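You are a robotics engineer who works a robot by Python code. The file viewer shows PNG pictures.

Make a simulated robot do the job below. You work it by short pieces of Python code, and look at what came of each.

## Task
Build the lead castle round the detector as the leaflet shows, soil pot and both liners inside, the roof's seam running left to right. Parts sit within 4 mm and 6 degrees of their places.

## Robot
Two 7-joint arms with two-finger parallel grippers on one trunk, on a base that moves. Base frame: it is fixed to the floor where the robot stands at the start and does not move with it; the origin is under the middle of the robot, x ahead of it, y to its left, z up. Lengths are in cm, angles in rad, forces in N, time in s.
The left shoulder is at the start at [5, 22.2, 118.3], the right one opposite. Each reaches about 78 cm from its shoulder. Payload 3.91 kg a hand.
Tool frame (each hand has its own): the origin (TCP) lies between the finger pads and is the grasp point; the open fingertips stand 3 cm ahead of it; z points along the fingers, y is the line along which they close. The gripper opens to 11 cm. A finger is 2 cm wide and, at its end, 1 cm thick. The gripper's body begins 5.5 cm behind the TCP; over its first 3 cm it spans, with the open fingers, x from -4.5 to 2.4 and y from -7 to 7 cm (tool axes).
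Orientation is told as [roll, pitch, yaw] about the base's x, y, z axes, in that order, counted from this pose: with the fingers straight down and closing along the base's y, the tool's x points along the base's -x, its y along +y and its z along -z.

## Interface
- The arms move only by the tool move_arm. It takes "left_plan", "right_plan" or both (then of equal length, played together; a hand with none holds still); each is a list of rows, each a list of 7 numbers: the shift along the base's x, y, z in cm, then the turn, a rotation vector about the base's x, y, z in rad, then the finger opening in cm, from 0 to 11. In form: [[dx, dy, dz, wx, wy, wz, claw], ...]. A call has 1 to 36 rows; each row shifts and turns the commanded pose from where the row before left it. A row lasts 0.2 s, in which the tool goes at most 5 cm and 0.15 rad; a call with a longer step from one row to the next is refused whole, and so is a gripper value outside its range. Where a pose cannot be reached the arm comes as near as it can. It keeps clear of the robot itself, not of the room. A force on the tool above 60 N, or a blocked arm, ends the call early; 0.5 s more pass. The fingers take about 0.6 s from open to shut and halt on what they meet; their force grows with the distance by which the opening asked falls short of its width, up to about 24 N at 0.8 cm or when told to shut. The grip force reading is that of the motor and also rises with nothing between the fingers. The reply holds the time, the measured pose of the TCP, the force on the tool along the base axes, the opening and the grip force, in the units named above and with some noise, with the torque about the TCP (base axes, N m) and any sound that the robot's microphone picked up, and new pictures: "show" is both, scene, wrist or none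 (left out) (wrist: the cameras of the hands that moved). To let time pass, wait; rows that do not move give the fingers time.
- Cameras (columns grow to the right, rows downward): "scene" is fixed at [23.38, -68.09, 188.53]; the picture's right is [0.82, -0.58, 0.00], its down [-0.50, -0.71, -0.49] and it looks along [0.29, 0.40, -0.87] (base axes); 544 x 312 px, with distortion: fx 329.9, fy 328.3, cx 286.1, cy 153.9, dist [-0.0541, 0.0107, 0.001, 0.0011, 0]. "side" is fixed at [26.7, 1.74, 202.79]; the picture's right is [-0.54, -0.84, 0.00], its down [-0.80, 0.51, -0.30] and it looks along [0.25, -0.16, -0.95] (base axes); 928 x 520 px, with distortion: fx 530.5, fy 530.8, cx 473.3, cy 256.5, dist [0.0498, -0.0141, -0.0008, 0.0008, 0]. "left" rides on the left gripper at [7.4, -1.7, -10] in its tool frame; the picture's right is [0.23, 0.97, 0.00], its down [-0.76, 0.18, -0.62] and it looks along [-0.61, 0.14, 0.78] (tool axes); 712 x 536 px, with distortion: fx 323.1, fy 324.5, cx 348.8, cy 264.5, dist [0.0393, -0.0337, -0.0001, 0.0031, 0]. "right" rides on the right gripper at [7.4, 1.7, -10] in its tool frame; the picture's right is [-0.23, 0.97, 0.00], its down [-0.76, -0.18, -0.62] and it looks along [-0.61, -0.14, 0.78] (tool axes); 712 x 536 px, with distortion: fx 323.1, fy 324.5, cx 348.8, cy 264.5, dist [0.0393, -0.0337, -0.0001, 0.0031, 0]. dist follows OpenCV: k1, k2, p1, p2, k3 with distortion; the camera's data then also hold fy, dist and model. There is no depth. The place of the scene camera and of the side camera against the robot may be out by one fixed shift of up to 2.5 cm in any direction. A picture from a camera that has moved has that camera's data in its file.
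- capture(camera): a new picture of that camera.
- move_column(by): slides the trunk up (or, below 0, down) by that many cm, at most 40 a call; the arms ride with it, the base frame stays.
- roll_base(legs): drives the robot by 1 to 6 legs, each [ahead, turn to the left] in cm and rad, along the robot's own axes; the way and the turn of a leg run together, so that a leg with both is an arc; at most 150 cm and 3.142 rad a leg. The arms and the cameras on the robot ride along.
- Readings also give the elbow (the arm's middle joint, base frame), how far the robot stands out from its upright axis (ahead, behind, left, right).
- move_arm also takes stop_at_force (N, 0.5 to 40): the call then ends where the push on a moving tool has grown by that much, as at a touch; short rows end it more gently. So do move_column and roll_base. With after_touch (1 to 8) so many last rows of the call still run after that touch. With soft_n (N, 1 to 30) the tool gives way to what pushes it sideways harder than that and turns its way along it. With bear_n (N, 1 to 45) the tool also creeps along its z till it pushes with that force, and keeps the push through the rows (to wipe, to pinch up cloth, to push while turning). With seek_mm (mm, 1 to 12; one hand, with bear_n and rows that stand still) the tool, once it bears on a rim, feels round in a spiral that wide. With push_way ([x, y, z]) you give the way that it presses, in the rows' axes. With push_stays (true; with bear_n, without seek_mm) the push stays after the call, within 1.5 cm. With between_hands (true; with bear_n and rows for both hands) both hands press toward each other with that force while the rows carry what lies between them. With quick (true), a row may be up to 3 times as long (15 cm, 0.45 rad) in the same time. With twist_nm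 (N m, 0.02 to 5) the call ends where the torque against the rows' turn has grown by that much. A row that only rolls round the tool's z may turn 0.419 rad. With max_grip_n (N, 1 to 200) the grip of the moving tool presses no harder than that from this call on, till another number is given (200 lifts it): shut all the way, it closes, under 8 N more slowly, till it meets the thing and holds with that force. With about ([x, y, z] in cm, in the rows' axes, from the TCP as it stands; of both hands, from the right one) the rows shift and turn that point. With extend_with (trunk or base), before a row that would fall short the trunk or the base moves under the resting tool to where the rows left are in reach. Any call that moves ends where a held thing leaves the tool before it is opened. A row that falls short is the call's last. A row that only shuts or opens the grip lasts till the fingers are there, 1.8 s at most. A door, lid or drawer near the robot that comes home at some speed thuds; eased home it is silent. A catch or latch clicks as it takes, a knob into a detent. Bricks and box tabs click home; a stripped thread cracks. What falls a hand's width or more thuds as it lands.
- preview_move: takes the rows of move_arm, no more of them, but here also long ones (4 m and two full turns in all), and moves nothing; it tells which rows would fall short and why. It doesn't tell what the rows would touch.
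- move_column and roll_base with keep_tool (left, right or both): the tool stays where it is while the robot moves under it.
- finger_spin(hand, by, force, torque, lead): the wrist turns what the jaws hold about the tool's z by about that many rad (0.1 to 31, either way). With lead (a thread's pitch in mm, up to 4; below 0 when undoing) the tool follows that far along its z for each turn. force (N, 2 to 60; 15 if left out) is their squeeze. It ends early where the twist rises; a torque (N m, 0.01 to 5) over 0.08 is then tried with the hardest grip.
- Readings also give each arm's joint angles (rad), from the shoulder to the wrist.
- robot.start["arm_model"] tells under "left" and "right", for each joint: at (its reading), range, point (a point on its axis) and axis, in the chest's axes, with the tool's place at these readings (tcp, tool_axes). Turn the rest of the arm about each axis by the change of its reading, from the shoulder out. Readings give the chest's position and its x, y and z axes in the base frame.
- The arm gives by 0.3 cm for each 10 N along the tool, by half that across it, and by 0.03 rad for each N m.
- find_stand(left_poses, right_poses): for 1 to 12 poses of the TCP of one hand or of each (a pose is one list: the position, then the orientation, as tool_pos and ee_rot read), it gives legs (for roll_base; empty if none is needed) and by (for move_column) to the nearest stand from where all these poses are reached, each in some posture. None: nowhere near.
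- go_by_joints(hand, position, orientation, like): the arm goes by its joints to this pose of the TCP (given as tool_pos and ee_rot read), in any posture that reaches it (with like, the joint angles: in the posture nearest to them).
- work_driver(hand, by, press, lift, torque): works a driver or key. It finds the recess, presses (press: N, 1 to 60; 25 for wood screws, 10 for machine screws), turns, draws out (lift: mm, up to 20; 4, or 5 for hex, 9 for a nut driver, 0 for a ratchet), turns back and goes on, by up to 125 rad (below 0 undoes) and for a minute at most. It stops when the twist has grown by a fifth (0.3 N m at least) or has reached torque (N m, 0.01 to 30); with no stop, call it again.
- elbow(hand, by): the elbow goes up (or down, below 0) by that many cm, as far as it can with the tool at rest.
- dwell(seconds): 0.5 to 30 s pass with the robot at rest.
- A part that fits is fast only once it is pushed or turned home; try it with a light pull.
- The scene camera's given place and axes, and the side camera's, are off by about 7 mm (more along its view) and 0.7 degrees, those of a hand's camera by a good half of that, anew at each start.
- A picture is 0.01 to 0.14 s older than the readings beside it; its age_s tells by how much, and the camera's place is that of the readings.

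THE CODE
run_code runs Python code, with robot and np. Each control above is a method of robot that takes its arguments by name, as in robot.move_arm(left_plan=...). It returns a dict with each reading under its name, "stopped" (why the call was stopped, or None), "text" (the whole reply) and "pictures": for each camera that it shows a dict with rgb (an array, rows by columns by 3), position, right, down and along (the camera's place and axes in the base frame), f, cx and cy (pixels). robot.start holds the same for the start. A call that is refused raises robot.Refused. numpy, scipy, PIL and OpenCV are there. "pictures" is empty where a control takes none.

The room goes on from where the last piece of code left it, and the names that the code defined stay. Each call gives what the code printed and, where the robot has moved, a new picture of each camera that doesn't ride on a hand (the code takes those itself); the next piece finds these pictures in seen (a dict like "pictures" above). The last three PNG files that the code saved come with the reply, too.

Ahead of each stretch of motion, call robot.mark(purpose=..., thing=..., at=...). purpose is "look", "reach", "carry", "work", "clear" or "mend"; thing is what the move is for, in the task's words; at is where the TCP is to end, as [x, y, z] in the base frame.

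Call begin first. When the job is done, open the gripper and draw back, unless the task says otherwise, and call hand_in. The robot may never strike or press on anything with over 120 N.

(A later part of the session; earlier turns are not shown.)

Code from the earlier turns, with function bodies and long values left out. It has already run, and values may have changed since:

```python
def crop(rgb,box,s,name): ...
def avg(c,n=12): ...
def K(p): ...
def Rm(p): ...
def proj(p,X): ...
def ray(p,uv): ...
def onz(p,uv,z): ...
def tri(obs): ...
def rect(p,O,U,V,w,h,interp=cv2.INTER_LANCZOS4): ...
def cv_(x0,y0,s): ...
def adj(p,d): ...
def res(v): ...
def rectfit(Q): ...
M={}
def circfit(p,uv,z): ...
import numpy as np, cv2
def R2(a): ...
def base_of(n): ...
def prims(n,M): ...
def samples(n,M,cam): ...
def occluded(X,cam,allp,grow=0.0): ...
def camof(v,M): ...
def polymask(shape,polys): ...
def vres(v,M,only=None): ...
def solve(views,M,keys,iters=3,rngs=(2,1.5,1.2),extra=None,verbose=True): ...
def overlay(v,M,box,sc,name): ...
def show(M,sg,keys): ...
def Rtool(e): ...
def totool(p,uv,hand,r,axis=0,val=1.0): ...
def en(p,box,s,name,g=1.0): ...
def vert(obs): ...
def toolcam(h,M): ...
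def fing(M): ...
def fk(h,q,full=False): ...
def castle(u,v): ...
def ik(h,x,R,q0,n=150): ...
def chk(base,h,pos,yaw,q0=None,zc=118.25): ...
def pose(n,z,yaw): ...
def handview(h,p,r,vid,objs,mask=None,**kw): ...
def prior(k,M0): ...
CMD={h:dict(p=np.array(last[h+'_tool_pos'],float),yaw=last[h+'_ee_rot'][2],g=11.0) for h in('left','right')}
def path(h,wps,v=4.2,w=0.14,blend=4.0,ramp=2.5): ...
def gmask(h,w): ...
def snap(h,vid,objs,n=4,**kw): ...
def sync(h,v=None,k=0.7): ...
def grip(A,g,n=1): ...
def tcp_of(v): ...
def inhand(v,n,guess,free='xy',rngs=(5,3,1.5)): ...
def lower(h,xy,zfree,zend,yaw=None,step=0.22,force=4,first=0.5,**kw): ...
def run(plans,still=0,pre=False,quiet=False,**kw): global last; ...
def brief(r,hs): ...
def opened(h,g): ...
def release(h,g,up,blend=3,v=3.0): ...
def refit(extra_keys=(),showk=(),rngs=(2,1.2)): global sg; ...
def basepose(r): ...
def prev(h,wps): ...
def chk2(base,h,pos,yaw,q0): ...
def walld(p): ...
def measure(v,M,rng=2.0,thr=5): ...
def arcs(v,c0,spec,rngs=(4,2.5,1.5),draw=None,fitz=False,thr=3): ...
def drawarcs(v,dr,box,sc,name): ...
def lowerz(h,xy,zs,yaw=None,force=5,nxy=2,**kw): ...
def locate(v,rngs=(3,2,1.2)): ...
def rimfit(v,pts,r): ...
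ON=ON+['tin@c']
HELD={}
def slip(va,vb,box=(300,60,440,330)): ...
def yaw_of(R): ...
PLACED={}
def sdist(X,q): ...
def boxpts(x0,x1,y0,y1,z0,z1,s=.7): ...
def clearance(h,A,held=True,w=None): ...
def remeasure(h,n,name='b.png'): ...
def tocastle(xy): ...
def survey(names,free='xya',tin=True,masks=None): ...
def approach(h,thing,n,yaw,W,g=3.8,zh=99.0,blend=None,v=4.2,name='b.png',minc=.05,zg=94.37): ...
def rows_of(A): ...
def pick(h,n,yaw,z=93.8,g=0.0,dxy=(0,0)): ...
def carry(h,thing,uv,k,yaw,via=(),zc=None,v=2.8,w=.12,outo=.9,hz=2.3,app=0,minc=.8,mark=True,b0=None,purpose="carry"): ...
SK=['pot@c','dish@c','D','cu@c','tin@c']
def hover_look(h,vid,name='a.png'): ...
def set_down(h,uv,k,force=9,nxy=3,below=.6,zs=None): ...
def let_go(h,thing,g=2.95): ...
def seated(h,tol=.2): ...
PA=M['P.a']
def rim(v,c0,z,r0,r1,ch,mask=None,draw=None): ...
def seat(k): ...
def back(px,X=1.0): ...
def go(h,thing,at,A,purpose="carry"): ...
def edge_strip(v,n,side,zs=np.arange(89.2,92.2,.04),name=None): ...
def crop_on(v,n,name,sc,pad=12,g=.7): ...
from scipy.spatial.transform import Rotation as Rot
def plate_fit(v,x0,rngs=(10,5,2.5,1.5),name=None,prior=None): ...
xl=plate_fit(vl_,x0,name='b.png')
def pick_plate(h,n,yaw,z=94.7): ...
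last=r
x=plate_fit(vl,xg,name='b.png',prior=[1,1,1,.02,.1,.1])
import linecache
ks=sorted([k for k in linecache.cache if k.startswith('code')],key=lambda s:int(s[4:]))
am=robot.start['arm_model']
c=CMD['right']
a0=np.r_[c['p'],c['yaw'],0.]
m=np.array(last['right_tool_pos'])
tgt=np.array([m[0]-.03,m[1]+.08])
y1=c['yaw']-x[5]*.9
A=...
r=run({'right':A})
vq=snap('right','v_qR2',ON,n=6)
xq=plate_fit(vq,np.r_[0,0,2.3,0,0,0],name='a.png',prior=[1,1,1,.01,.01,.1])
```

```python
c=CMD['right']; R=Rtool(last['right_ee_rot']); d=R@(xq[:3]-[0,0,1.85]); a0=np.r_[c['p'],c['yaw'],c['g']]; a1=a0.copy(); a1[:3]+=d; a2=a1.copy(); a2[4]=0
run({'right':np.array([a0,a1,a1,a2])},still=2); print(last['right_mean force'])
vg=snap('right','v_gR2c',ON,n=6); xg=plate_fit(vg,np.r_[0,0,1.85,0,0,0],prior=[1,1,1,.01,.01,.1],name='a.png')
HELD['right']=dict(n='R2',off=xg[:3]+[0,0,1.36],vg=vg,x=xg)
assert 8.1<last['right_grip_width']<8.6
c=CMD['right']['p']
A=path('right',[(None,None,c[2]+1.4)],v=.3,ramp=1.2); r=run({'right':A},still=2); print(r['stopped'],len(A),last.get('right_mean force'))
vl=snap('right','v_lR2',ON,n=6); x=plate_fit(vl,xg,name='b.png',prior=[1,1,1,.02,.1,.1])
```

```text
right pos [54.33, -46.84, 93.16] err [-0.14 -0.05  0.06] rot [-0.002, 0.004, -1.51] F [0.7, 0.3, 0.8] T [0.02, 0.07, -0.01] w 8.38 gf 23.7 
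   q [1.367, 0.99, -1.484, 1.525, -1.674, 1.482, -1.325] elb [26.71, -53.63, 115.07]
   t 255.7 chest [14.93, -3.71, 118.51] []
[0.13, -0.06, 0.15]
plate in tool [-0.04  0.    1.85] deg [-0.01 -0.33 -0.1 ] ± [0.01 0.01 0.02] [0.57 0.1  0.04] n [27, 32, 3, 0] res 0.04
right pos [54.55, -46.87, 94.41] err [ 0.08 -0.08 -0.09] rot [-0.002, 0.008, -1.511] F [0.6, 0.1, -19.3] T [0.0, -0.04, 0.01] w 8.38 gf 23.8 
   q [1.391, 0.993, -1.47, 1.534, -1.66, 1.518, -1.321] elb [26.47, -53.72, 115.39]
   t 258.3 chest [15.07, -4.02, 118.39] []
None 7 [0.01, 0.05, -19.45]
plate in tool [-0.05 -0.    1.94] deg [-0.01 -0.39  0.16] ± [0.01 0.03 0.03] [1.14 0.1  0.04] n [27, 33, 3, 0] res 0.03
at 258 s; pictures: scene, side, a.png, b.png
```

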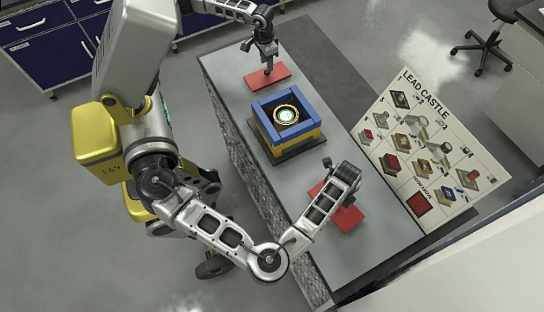

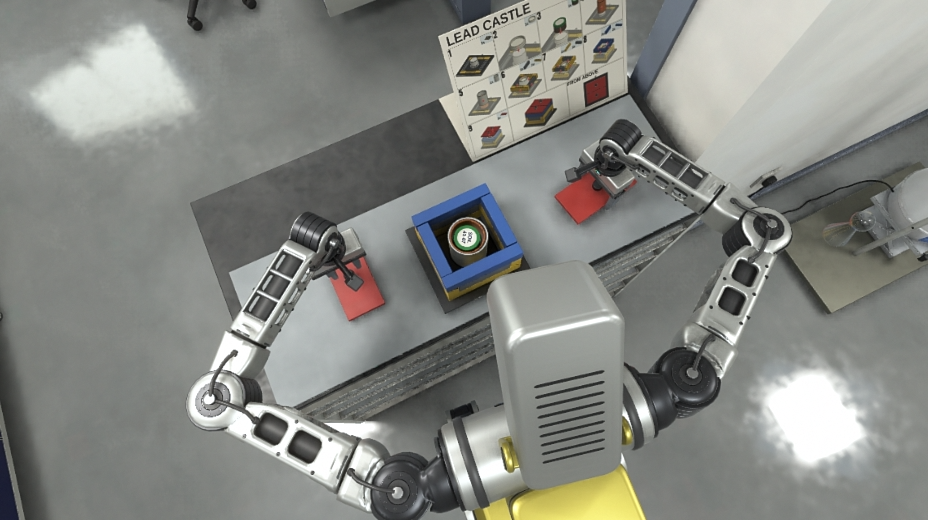

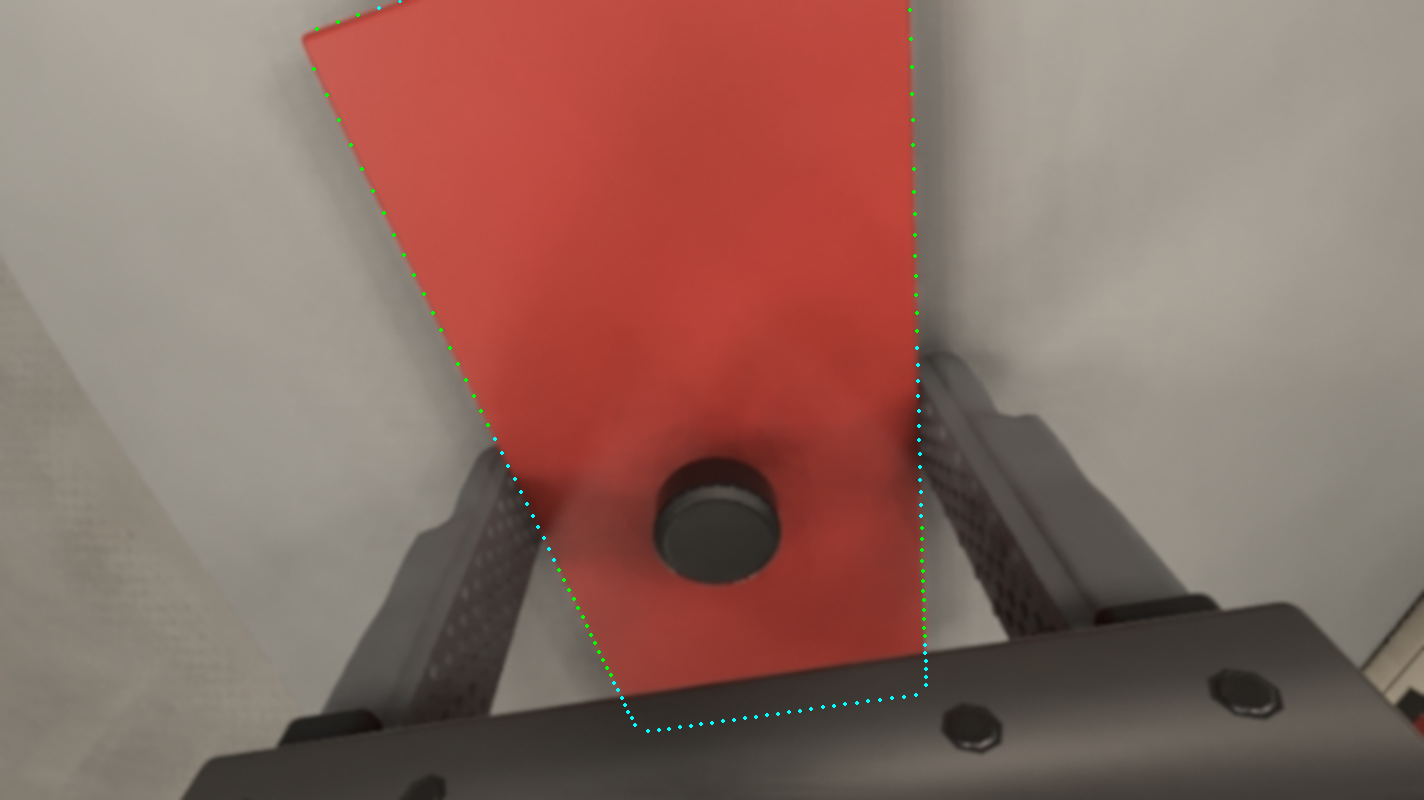

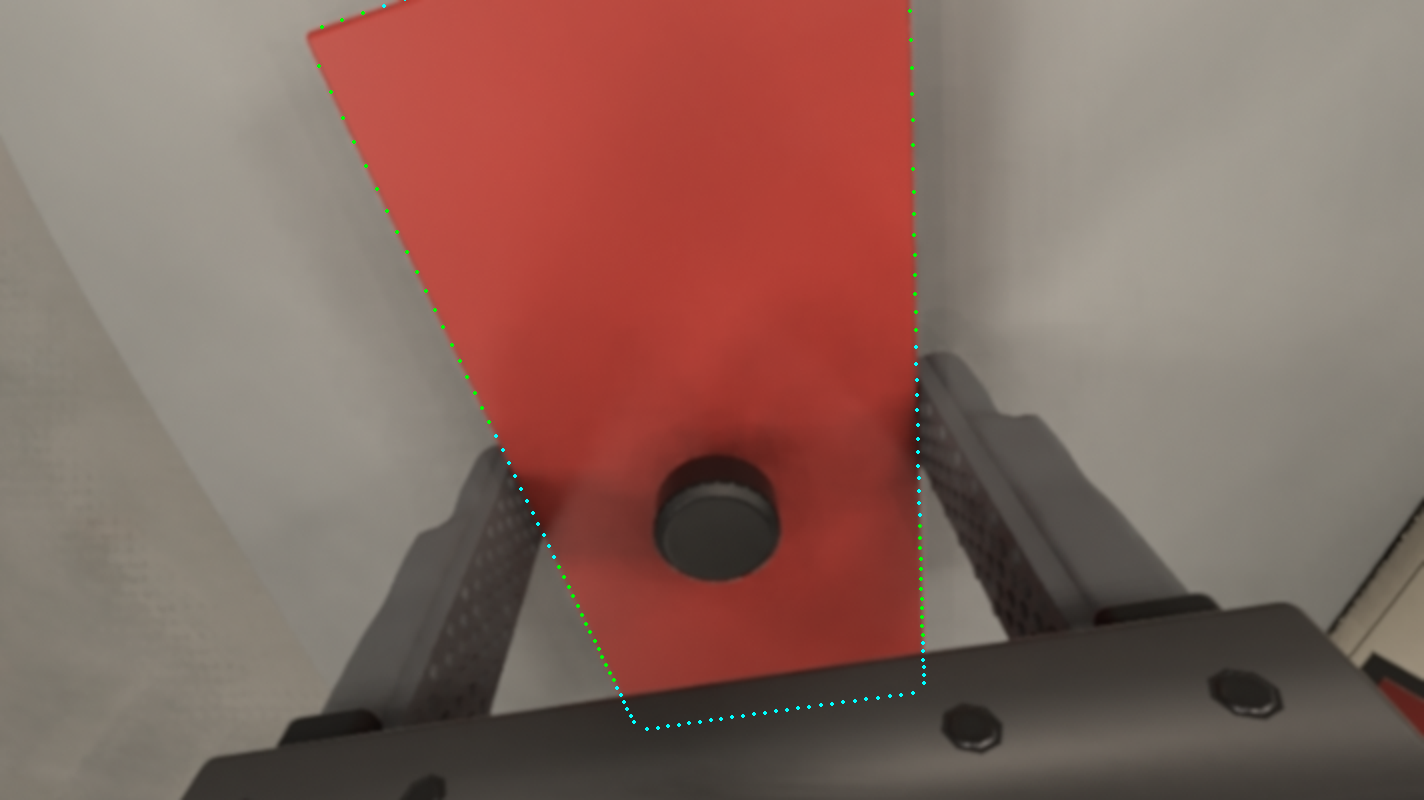

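```python
H=HELD['right']; H['x']=x; H['off']=x[:3]+[0,0,1.36]
ZR=101.5  # height of the lip's underside when seated
zs_=ZR+H['off'][2]; yy=PA-np.pi/2+x[5]
CMD['right']['p']=np.array(last['right_tool_pos'])*.7+CMD['right']['p']*.3
robot.mark(purpose="carry",thing="roof plate",at=[*castle(4.27,0),zs_])
mid=castle(2.3,-25.5)
A=path('right',[(mid[0],mid[1],98.6,yy*.7+CMD['right']['yaw']*.3)],v=1.4,w=.05,ramp=4.5); c=clearance('right',A[3:],w=8.4); t=run({'right':A},pre=True); assert c>1 and 'every row' in t
r=run({'right':A}); print(r['stopped'])
vl=snap('right','v_lR2',ON,n=6); x=plate_fit(vl,x,name='b.png',prior=[1,1,1,.02,.1,.1])
```

```text
clearance [('part', 'P', 7.51, 7.0), ('part', 'Y4@c', 8.36, 7.0), ('part', 'Y2@c', 8.39, 7.0), ('part', 'G4@c', 8.41, 7.0), ('body', 'B1@c', 8.54, 7.0), ('part', 'B1@c', 8.54, 7.0), ('body', 'B4@c', 8.55, 7.0)]
10 rows: every row is in reach
right pos [57.73, -40.61, 98.63] err [0.04 0.03 0.03] rot [0.0, 0.014, -1.624] F [1.2, 0.1, -19.7] T [-0.02, -0.04, 0.01] w 8.38 gf 23.8 
   q [1.48, 0.84, -1.454, 1.529, -1.625, 1.611, -1.059] elb [30.9, -51.58, 116.42]
   t 260.7 chest [15.15, -3.92, 118.28] []
None
plate in tool [-0.05 -0.01  1.96] deg [-0.01 -0.37  0.19] ± [0.01 0.03 0.03] [1.14 0.1  0.04] n [27, 33, 3, 0] res 0.06
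at 261 s; pictures: scene, side, b.png
```

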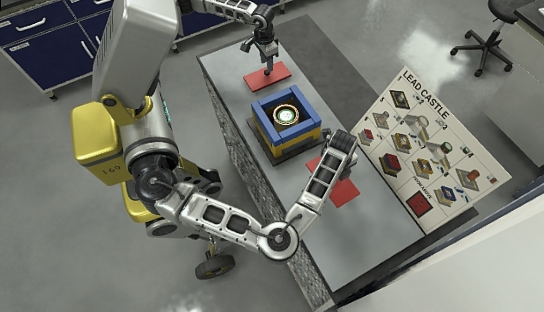

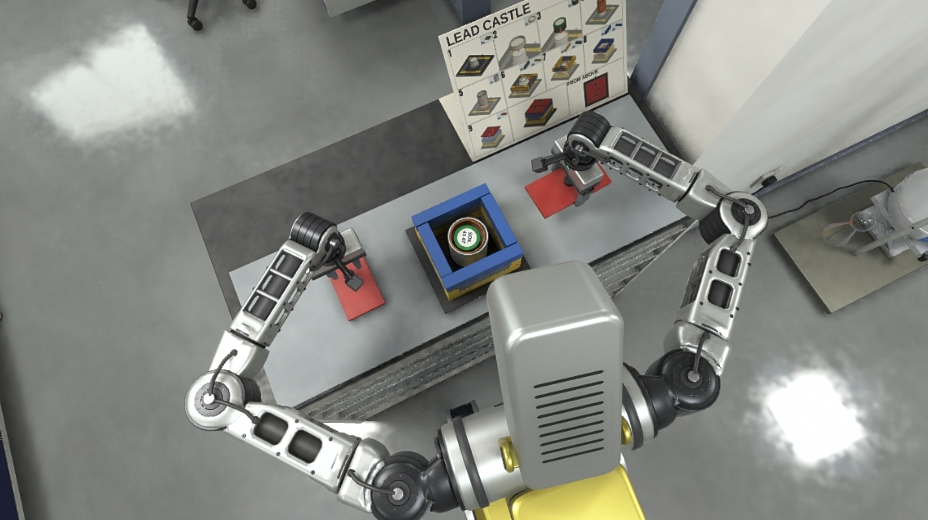

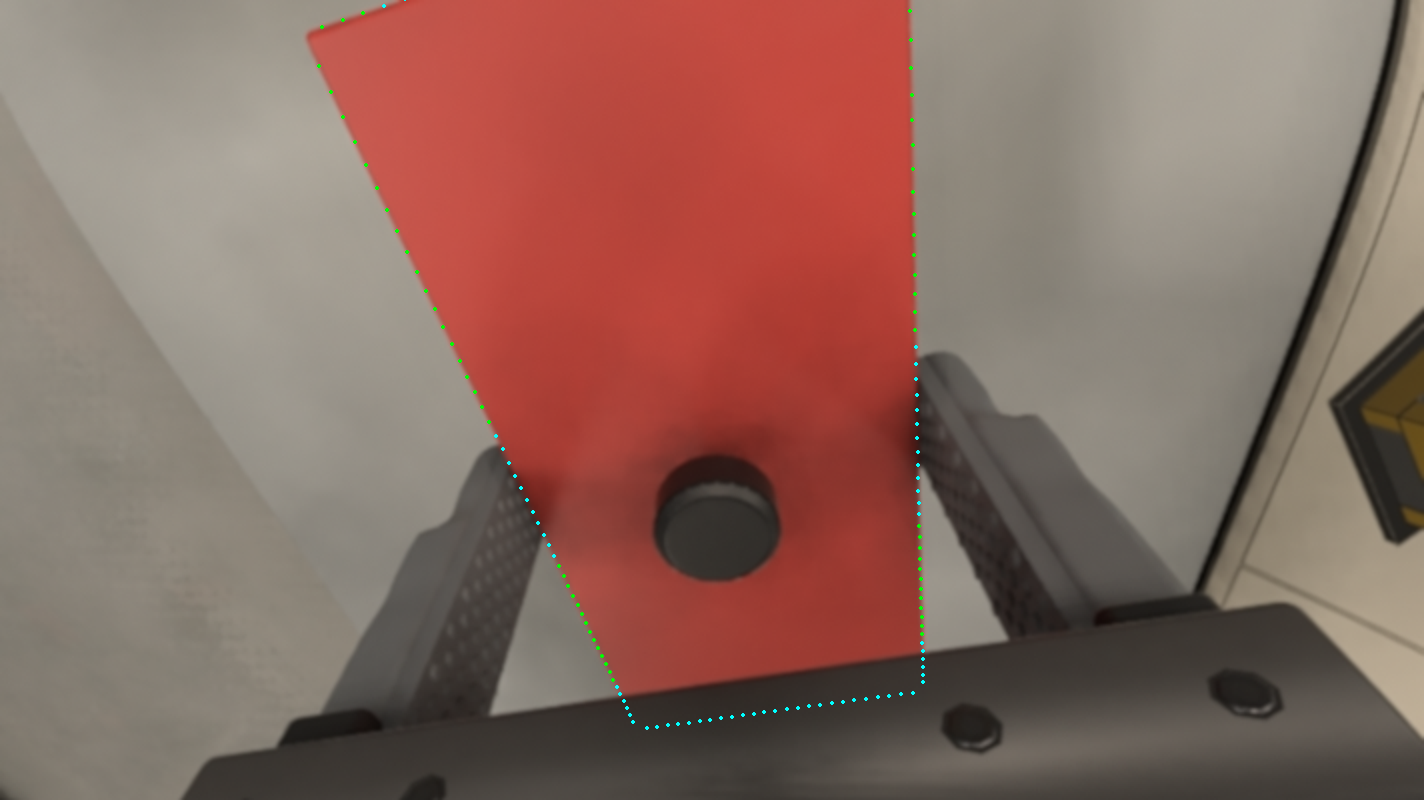

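```python
H['x']=x; H['off']=x[:3]+[0,0,1.36]; zs_=ZR+H['off'][2]; yy=PA-np.pi/2+x[5]
hv=castle(4.27,0); ap=castle(3.6,-19.0); ap2=castle(4.27,-8)
A=path('right',[(ap[0],ap[1],zs_+1.6,yy),(ap2[0],ap2[1],zs_+1.7,yy),(hv[0],hv[1],zs_+1.3,yy)],v=1.5,w=.05,ramp=4.5,blend=[2.5,3]); c=clearance('right',A,w=8.4); t=run({'right':A},pre=True); assert c>.8 and 'every row' in t
r=run({'right':A}); print(r['stopped']); assert not r['stopped']
def plate_look(h,vid,name='a.png'):
    H=HELD[h]; n=H['n']+'@h'; v=snap(h,vid,ON+[n],n=8); x=plate_fit(v,H['x'],prior=[1,1,1,.02,.1,.1],rngs=(5,2.5,1.5)); H['x']=x; H['off']=x[:3]+[0,0,1.36]
    v['skip']=[n]+SK
    for it in range(2):
        p,R=tcp_of(v) if it==0 else locate(v,rngs=(4,2.5,1.5))
        for k,val in zip('xyza',[*(p+R@H['off']),yaw_of(R)-x[5]]): M[n+'.'+k]=val
    y=yaw_of(R); y+=2*np.pi*np.round((CMD[h]['yaw']-y)/(2*np.pi)); CMD[h]['p']=p.copy(); CMD[h]['yaw']=y
    Rp=R@Rot.from_rotvec(x[3:]).as_matrix(); cc=R2(-PA)@(p+R@H['off']-[M['P.x'],M['P.y'],ZR]); nz=R2(-PA)@(-Rp[:,2])
    print('tcp',p.round(2),'plate in castle frame (u, v, over seat)',cc.round(2),'yaw rel',round(np.degrees((y-x[5]-PA+np.pi/4)%(np.pi/2)-np.pi/4),2),'normal',nz[:2].round(3))
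    overlay(v,M,(0,0,712,400),2.0,name); H['v']=v; H['R']=R; H['cc']=cc; return v
v=plate_look('right','v_hR2')
```

```text
clearance [('part', 'B4@c', 1.03, 24.0), ('part', 'B1@c', 1.03, 24.0), ('part', 'B2@c', 1.03, 24.0), ('fing', 'B1@c', 1.35, 24.0), ('fing', 'B4@c', 1.6, 18.7), ('part', 'tin@c', 2.34, 24.0), ('part', 'cu@c', 2.39, 24.0)]
24 rows: every row is in reach
right pos [62.31, -15.62, 106.27] err [-0.17 -0.1   0.15] rot [0.003, 0.009, -1.678] F [0.3, -0.4, -19.8] T [0.01, -0.01, 0.04] w 8.38 gf 24.2 
   q [1.651, 0.183, -1.445, 1.297, -1.532, 1.719, -0.571] elb [42.54, -36.69, 120.84]
   t 266.5 chest [15.07, -3.88, 118.18] []
None
plate in tool [-0.02 -0.01  1.96] deg [-0.02 -0.14  0.14] ± [0.01 0.03 0.03] [1.14 0.12 0.04] n [28, 33, 3, 0] res 0.11
[('v_hR2', 47, 0.55)]
view offset [-0.01 -0.    0.02] [-0.01  0.01 -0.02]
tcp [ 62.35 -15.64 106.32] plate in castle frame (u, v, over seat) [ 4.15 -0.13  1.5 ] yaw rel 0.14 normal [-0.   -0.01]
at 266 s; pictures: scene, side, a.png
```

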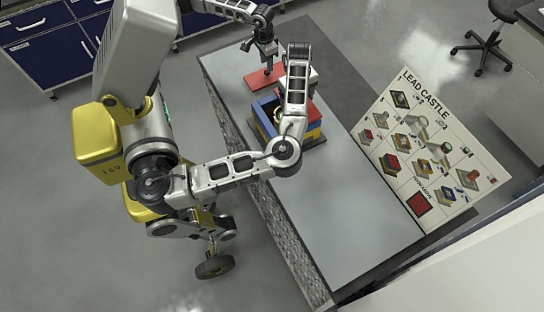

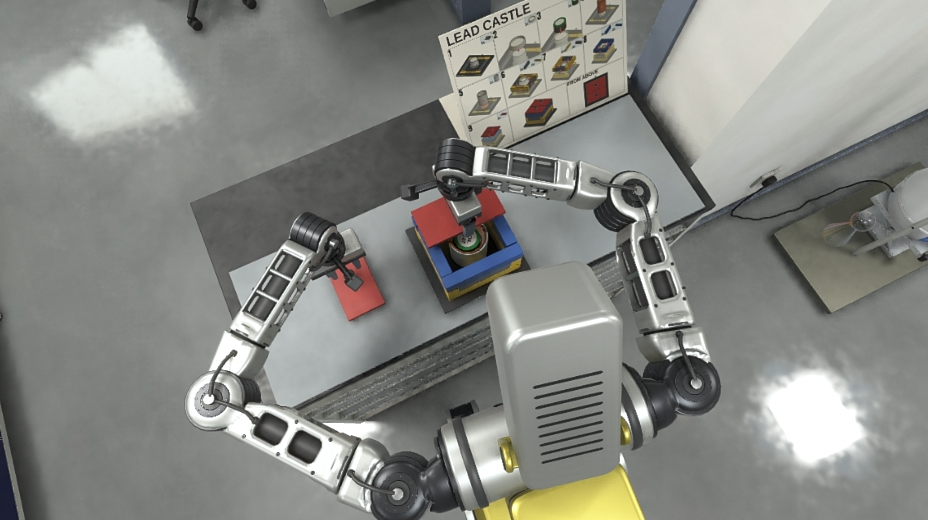

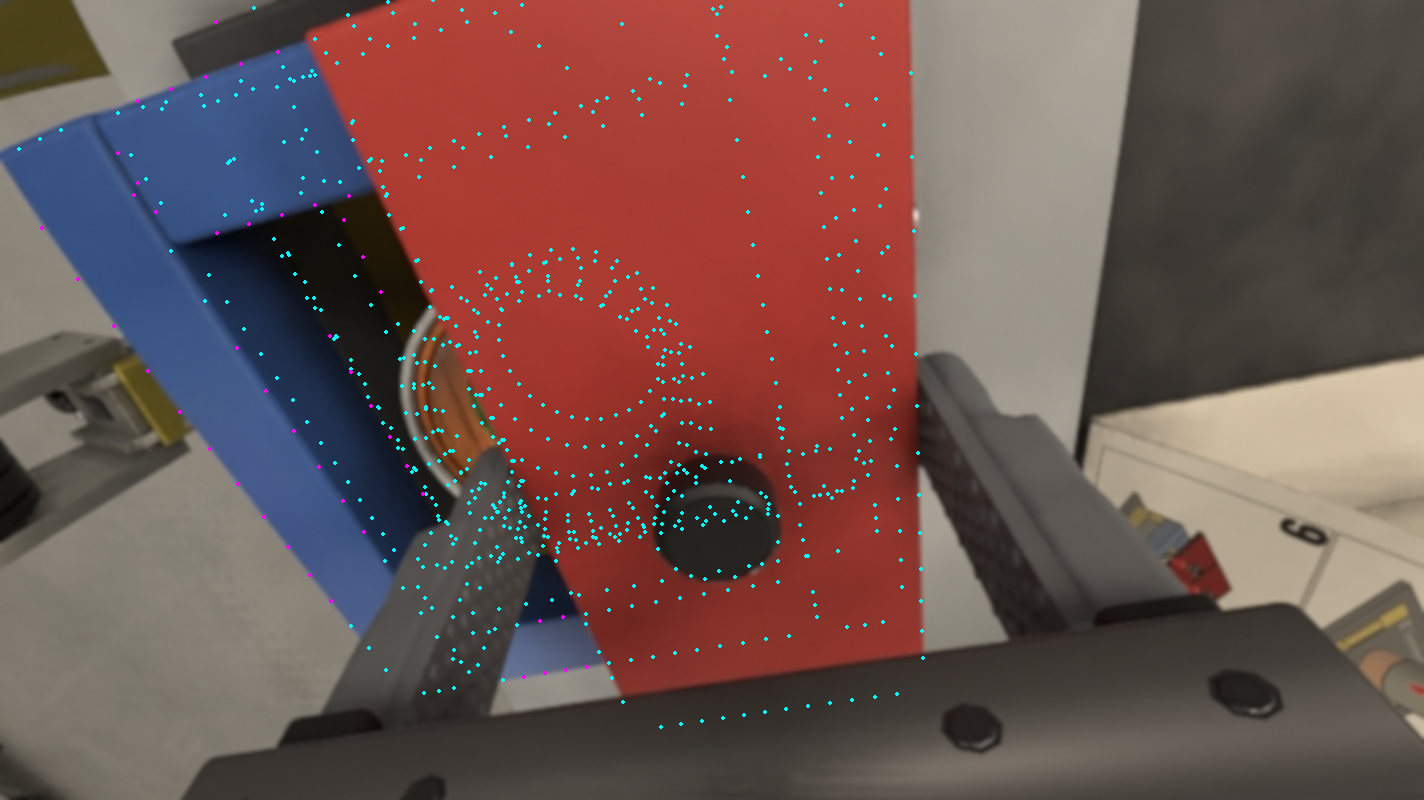

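```python
def plate_down(h,uv,force=12,z1=-.7,tag=''):
    H=HELD[h]; c=CMD[h]; d=R2(PA)[:2,:2]@(np.array(uv)-H['cc'][:2]); x=H['x']
    yaw=PA+np.pi/2*np.round((c['yaw']-PA)/(np.pi/2))+x[5]; z=c['p'][2]-H['cc'][2]
    r=lowerz(h,c['p'][:2]+d,[(z+.7,.3),(z+z1,.2)],yaw=yaw,force=force,nxy=2)
    return plate_look(h,'v_s'+H['n']+tag)
v=plate_down('right',(4.27,0)); print(last['stopped'],last['right_ft_force'],last['right_torque'])
```

```text
right pos [62.58, -15.52, 104.65] err [0.1  0.01 0.  ] rot [-0.001, 0.007, -1.676] F [-0.1, -0.9, -16.1] T [0.05, -0.19, 0.04] w 8.38 gf 24.5 
   q [1.625, 0.178, -1.461, 1.288, -1.55, 1.695, -0.578] elb [42.9, -36.37, 119.72]
   t 269.4 chest [15.05, -3.87, 118.17] []
   stopped: stopped in row 11 (right hand): the force on  of 11
plate in tool [-0.03 -0.02  1.91] deg [-0.02 -0.48  0.24] ± [0.01 0.03 0.03] [1.14 0.13 0.04] n [27, 33, 2, 0] res 0.14
[('v_sR2', 60, 0.63)]
view offset [-0.01 -0.04  0.05] [-0.05  0.01 -0.01]
tcp [ 62.6  -15.52 104.69] plate in castle frame (u, v, over seat) [ 4.35  0.01 -0.09] yaw rel 0.09 normal [0. 0.]
stopped in row 11 (right hand): the force on the tool changed by as much as was asked; the commanded pose now lies on the row's line, as far along as the tool got [-0.1, -0.9, -16.1] [0.05, -0.19, 0.04]
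at 269 s; pictures: scene, side, a.png
```

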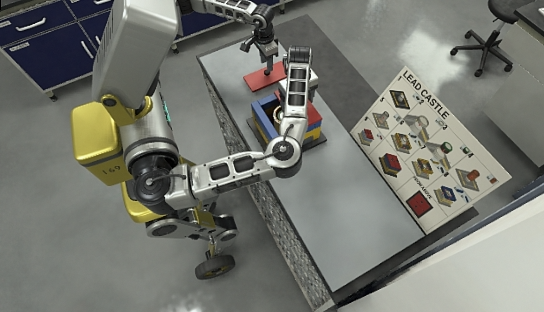

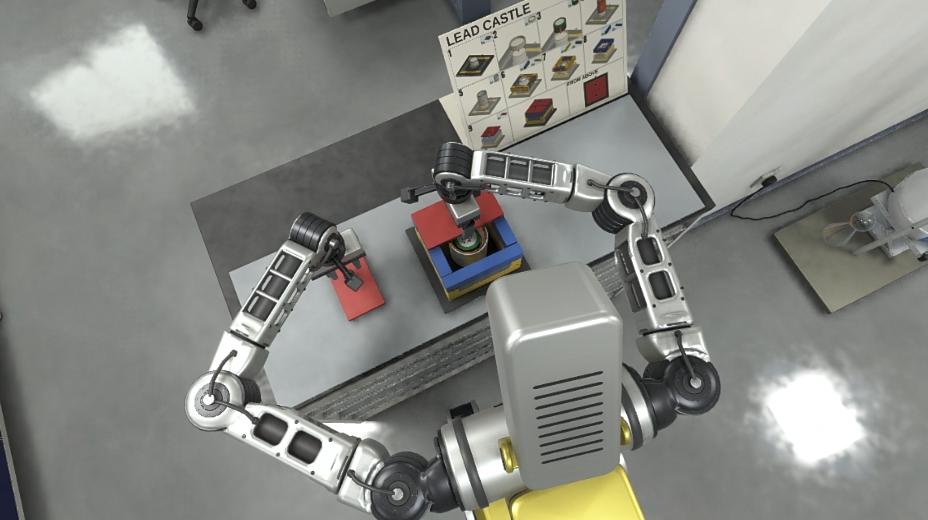

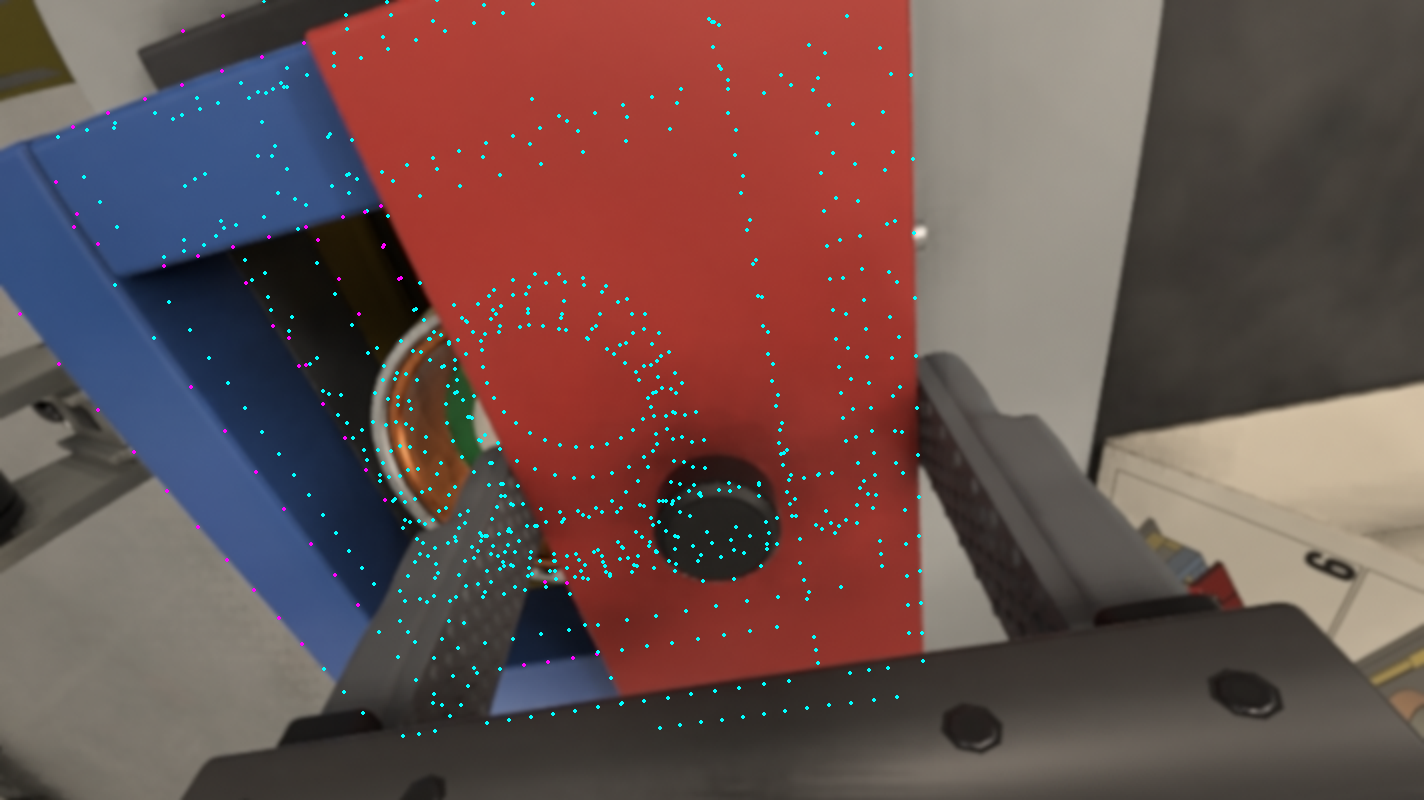

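```python
H=HELD['right']; n='R2@c'
for k in 'xya': M[n+'.'+k]=M['R2@h.'+k]
M[n+'.z']=ZR; ON.append(n); PLACED[n]=((4.25,0),3)
robot.mark(purpose="clear",thing="roof plate",at=[52,-42,109])
A=opened('right',9.5); A=np.vstack([A,A[-1:]]); run({'right':A})
vo=snap('right','v_oR2',ON,n=8); x=plate_fit(vo,H['x'],prior=[1,1,1,.02,.1,.1],rngs=(5,2.5,1.5)); vo['skip']=[n]+SK; p,R=locate(vo,rngs=(4,2.5,1.5))
print('plate in castle frame',(R2(-PA)@(p+R@(x[:3]+[0,0,1.36])-[M['P.x'],M['P.y'],ZR])).round(2))
c=CMD['right']['p']
A=path('right',[(c[0],c[1],c[2]+5.2),(52,-42,109.5)],blend=1.5,v=4.2); cl=clearance('right',A,held=False); t=run({'right':A},pre=True); assert cl>.2 and 'every row' in t
run({'right':A})
us,uc,M2=survey(['R2@c','B2@c','B4@c','B3@c'],tin=False)
en(us['p'],(395,165,545,315),7,'a.png'); en(uc['p'],(240,75,340,175),10,'c.png')
```

```text
right pos [62.67, -15.47, 104.6] err [ 0.07  0.05 -0.09] rot [-0.001, 0.007, -1.676] F [0.6, -0.1, -0.3] T [0.03, -0.03, 0.0] w 9.51 gf 0.0 
   q [1.623, 0.175, -1.463, 1.279, -1.552, 1.693, -0.583] elb [42.67, -36.26, 120.04]
   t 270.9 chest [14.73, -3.83, 118.14] []
plate in tool [-0.06 -0.06  1.85] deg [-0.03 -0.45  0.26] ± [0.01 0.03 0.03] [1.14 0.14 0.04] n [33, 34, 3, 0] res 0.13
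[('v_oR2', 58, 0.51)]
view offset [ 0.01 -0.04  0.02] [-0.04 -0.01  0.01]
plate in castle frame [ 4.35  0.03 -0.08]
clearance [('fing', 'R2@c', 0.53, 0.0), ('fing', 'B1@c', 0.66, 0.0), ('fing', 'tin@c', 1.23, 0.0), ('fing', 'cu@c', 1.28, 0.0), ('fing', 'pot@c', 2.4, 0.0), ('fing', 'G2@c', 3.19, 0.0), ('fing', 'B3@c', 4.7, 0.0)]
10 rows: every row is in reach
right pos [52.06, -41.91, 109.67] err [0.06 0.09 0.17] rot [0.0, 0.008, -1.674] F [-1.3, -0.1, -0.6] T [0.0, 0.0, 0.03] w 9.51 gf 0.1 
   q [1.707, 0.988, -1.408, 1.696, -1.45, 1.829, -0.962] elb [27.16, -53.65, 121.47]
   t 273.3 chest [15.02, -3.8, 118.28] []
[('s_a', 92, 0.15), ('s_b', 123, 0.14)]
R2@c off its place [ 0.07 -0.01] dz 0.0 yaw 0.12 ± 0.04 0.04
B2@c off its place [0.   0.04] dz 0.0 yaw 0.56 ± 0.99 0.14
B4@c off its place [0.2 0. ] dz 0.0 yaw 0.33 ± 0.23 0.06
B3@c off its place [0.01 0.08] dz 0.0 yaw -0.35 ± 0.05 0.07
at 273 s; pictures: scene, side, a.png, c.png
```

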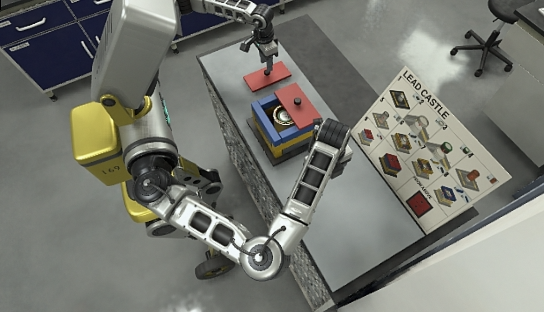

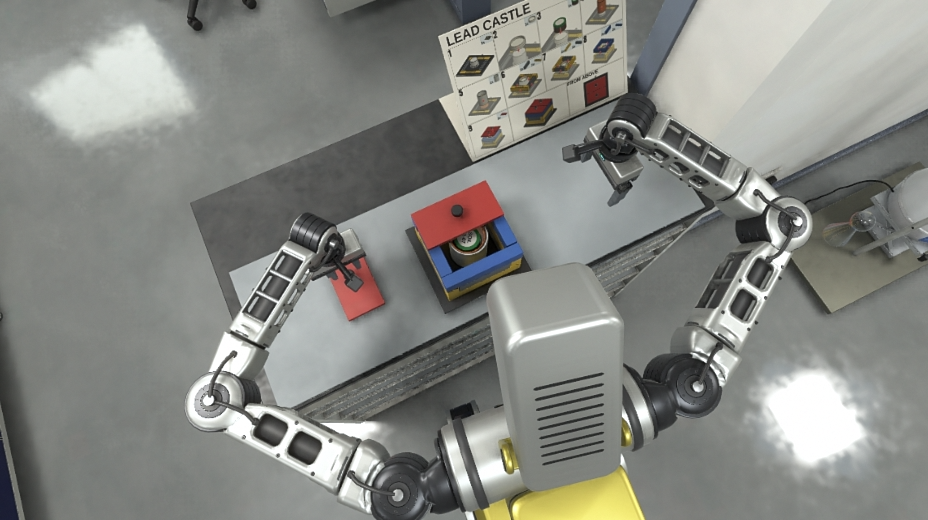

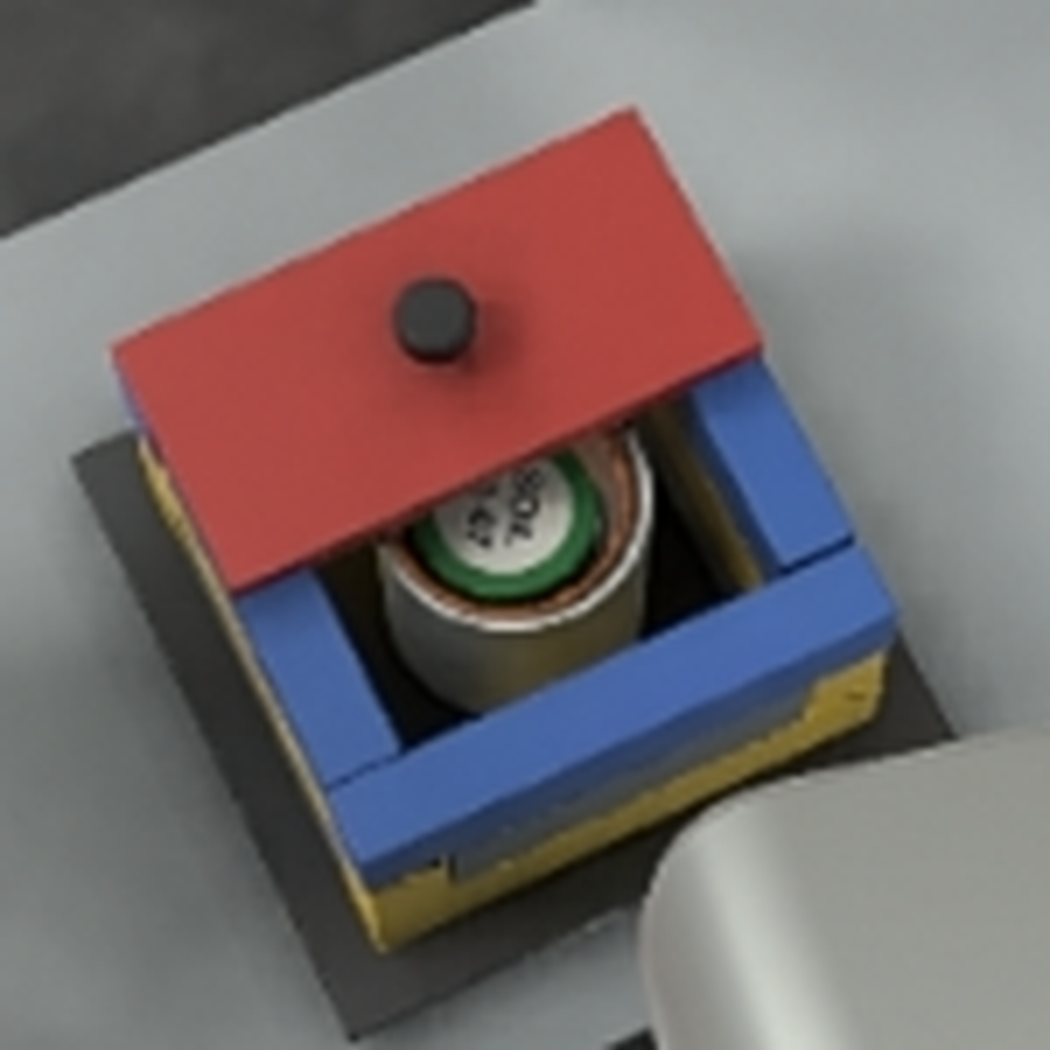

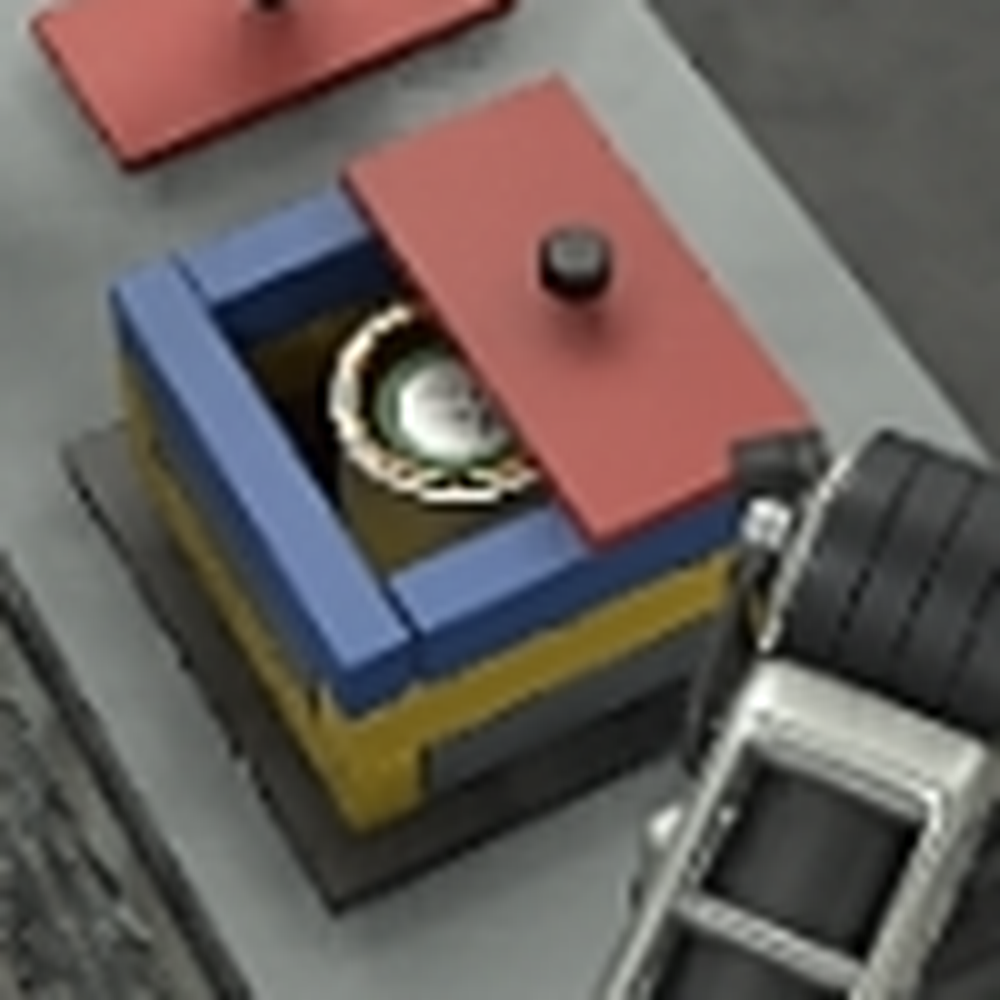

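```python
ZR=101.43; M['R2@c.z']=ZR
h='left'; vq=snap(h,'v_qR1',ON,n=6); xq=plate_fit(vq,xl,prior=[1,1,1,.01,.01,.1])
robot.mark(purpose="reach",thing="roof plate",at=[M['R1.x'],M['R1.y'],93.2])
c=CMD[h]; R=Rtool(last['left_ee_rot']); d=R@xq[:3]; d[2]+=2.4; y1=c['yaw']-xq[5]
A=path(h,[(c['p'][0]+d[0],c['p'][1]+d[1],c['p'][2]+d[2]+2.2,y1),(None,None,c['p'][2]+d[2])],v=1.9,blend=1); A[1:,4]=9.9
assert clearance(h,A[1:],held=False)>.3
run({h:A})
vq=snap(h,'v_qR1',ON,n=6); xq=plate_fit(vq,np.r_[0,0,2.4,0,0,0],name='a.png',prior=[1,1,1,.01,.01,.1])
assert abs(xq[1])<.45 and 1.8<xq[2]<3
c=CMD[h]; R=Rtool(last['left_ee_rot']); d=R@(xq[:3]-[0,0,1.83]); a0=np.r_[c['p'],c['yaw'],c['g']]; a1=a0.copy(); a1[:3]+=d; a1[3]-=xq[5]; a2=a1.copy(); a2[4]=0
run({h:np.array([a0,a1,a1,a2])},still=2); print(last['left_mean force'])
vg=snap(h,'v_gR1',ON,n=6); xg=plate_fit(vg,np.r_[0,0,1.85,0,0,0],prior=[1,1,1,.01,.01,.1],name='b.png')
HELD[h]=dict(n='R1',off=xg[:3]+[0,0,1.36],vg=vg,x=xg); ON.remove('R1')
```

```text
plate in tool [0.02 0.22 8.32] deg [-0.49  0.47  0.32] ± [0.01 0.01 0.02] [0.36 0.11 0.08] n [29, 26, 8, 18] res 0.04
clearance [('fing', 'R1', 0.72, 4.1), ('body', 'R1', 5.79, 5.0), ('fing', 'P', 8.81, 5.0)]
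left pos [66.49, 9.53, 93.85] err [-0.15 -0.02  0.04] rot [-0.01, -0.004, -0.103] F [-0.2, 0.7, 0.0] T [0.02, -0.01, 0.01] w 9.88 gf 0.1 
   q [1.506, 0.866, -1.656, 1.649, -1.618, 1.429, -2.227] elb [50.17, 32.86, 116.41]
   t 274.7 chest [15.02, -3.78, 118.28] []
plate in tool [0.03 0.12 2.4 ] deg [-0.    0.11 -0.14] ± [0.   0.01 0.02] [0.57 0.12 0.04] n [35, 41, 8, 0] res 0.1
left pos [66.63, 9.59, 93.29] err [ 0.   -0.08  0.05] rot [-0.011, -0.003, -0.093] F [-1.5, -2.0, -0.2] T [-0.02, -0.01, 0.02] w 8.38 gf 24.2 
   q [1.496, 0.869, -1.658, 1.648, -1.627, 1.417, -2.222] elb [49.86, 32.89, 116.14]
   t 276.2 chest [15.0, -3.81, 118.28] []
[-0.51, -1.44, -0.06]
plate in tool [0.03 0.   1.89] deg [-0.    0.22  0.37] ± [0.   0.01 0.02] [0.57 0.12 0.04] n [31, 25, 8, 0] res 0.06
at 276 s; pictures: scene, side, a.png, b.png
```

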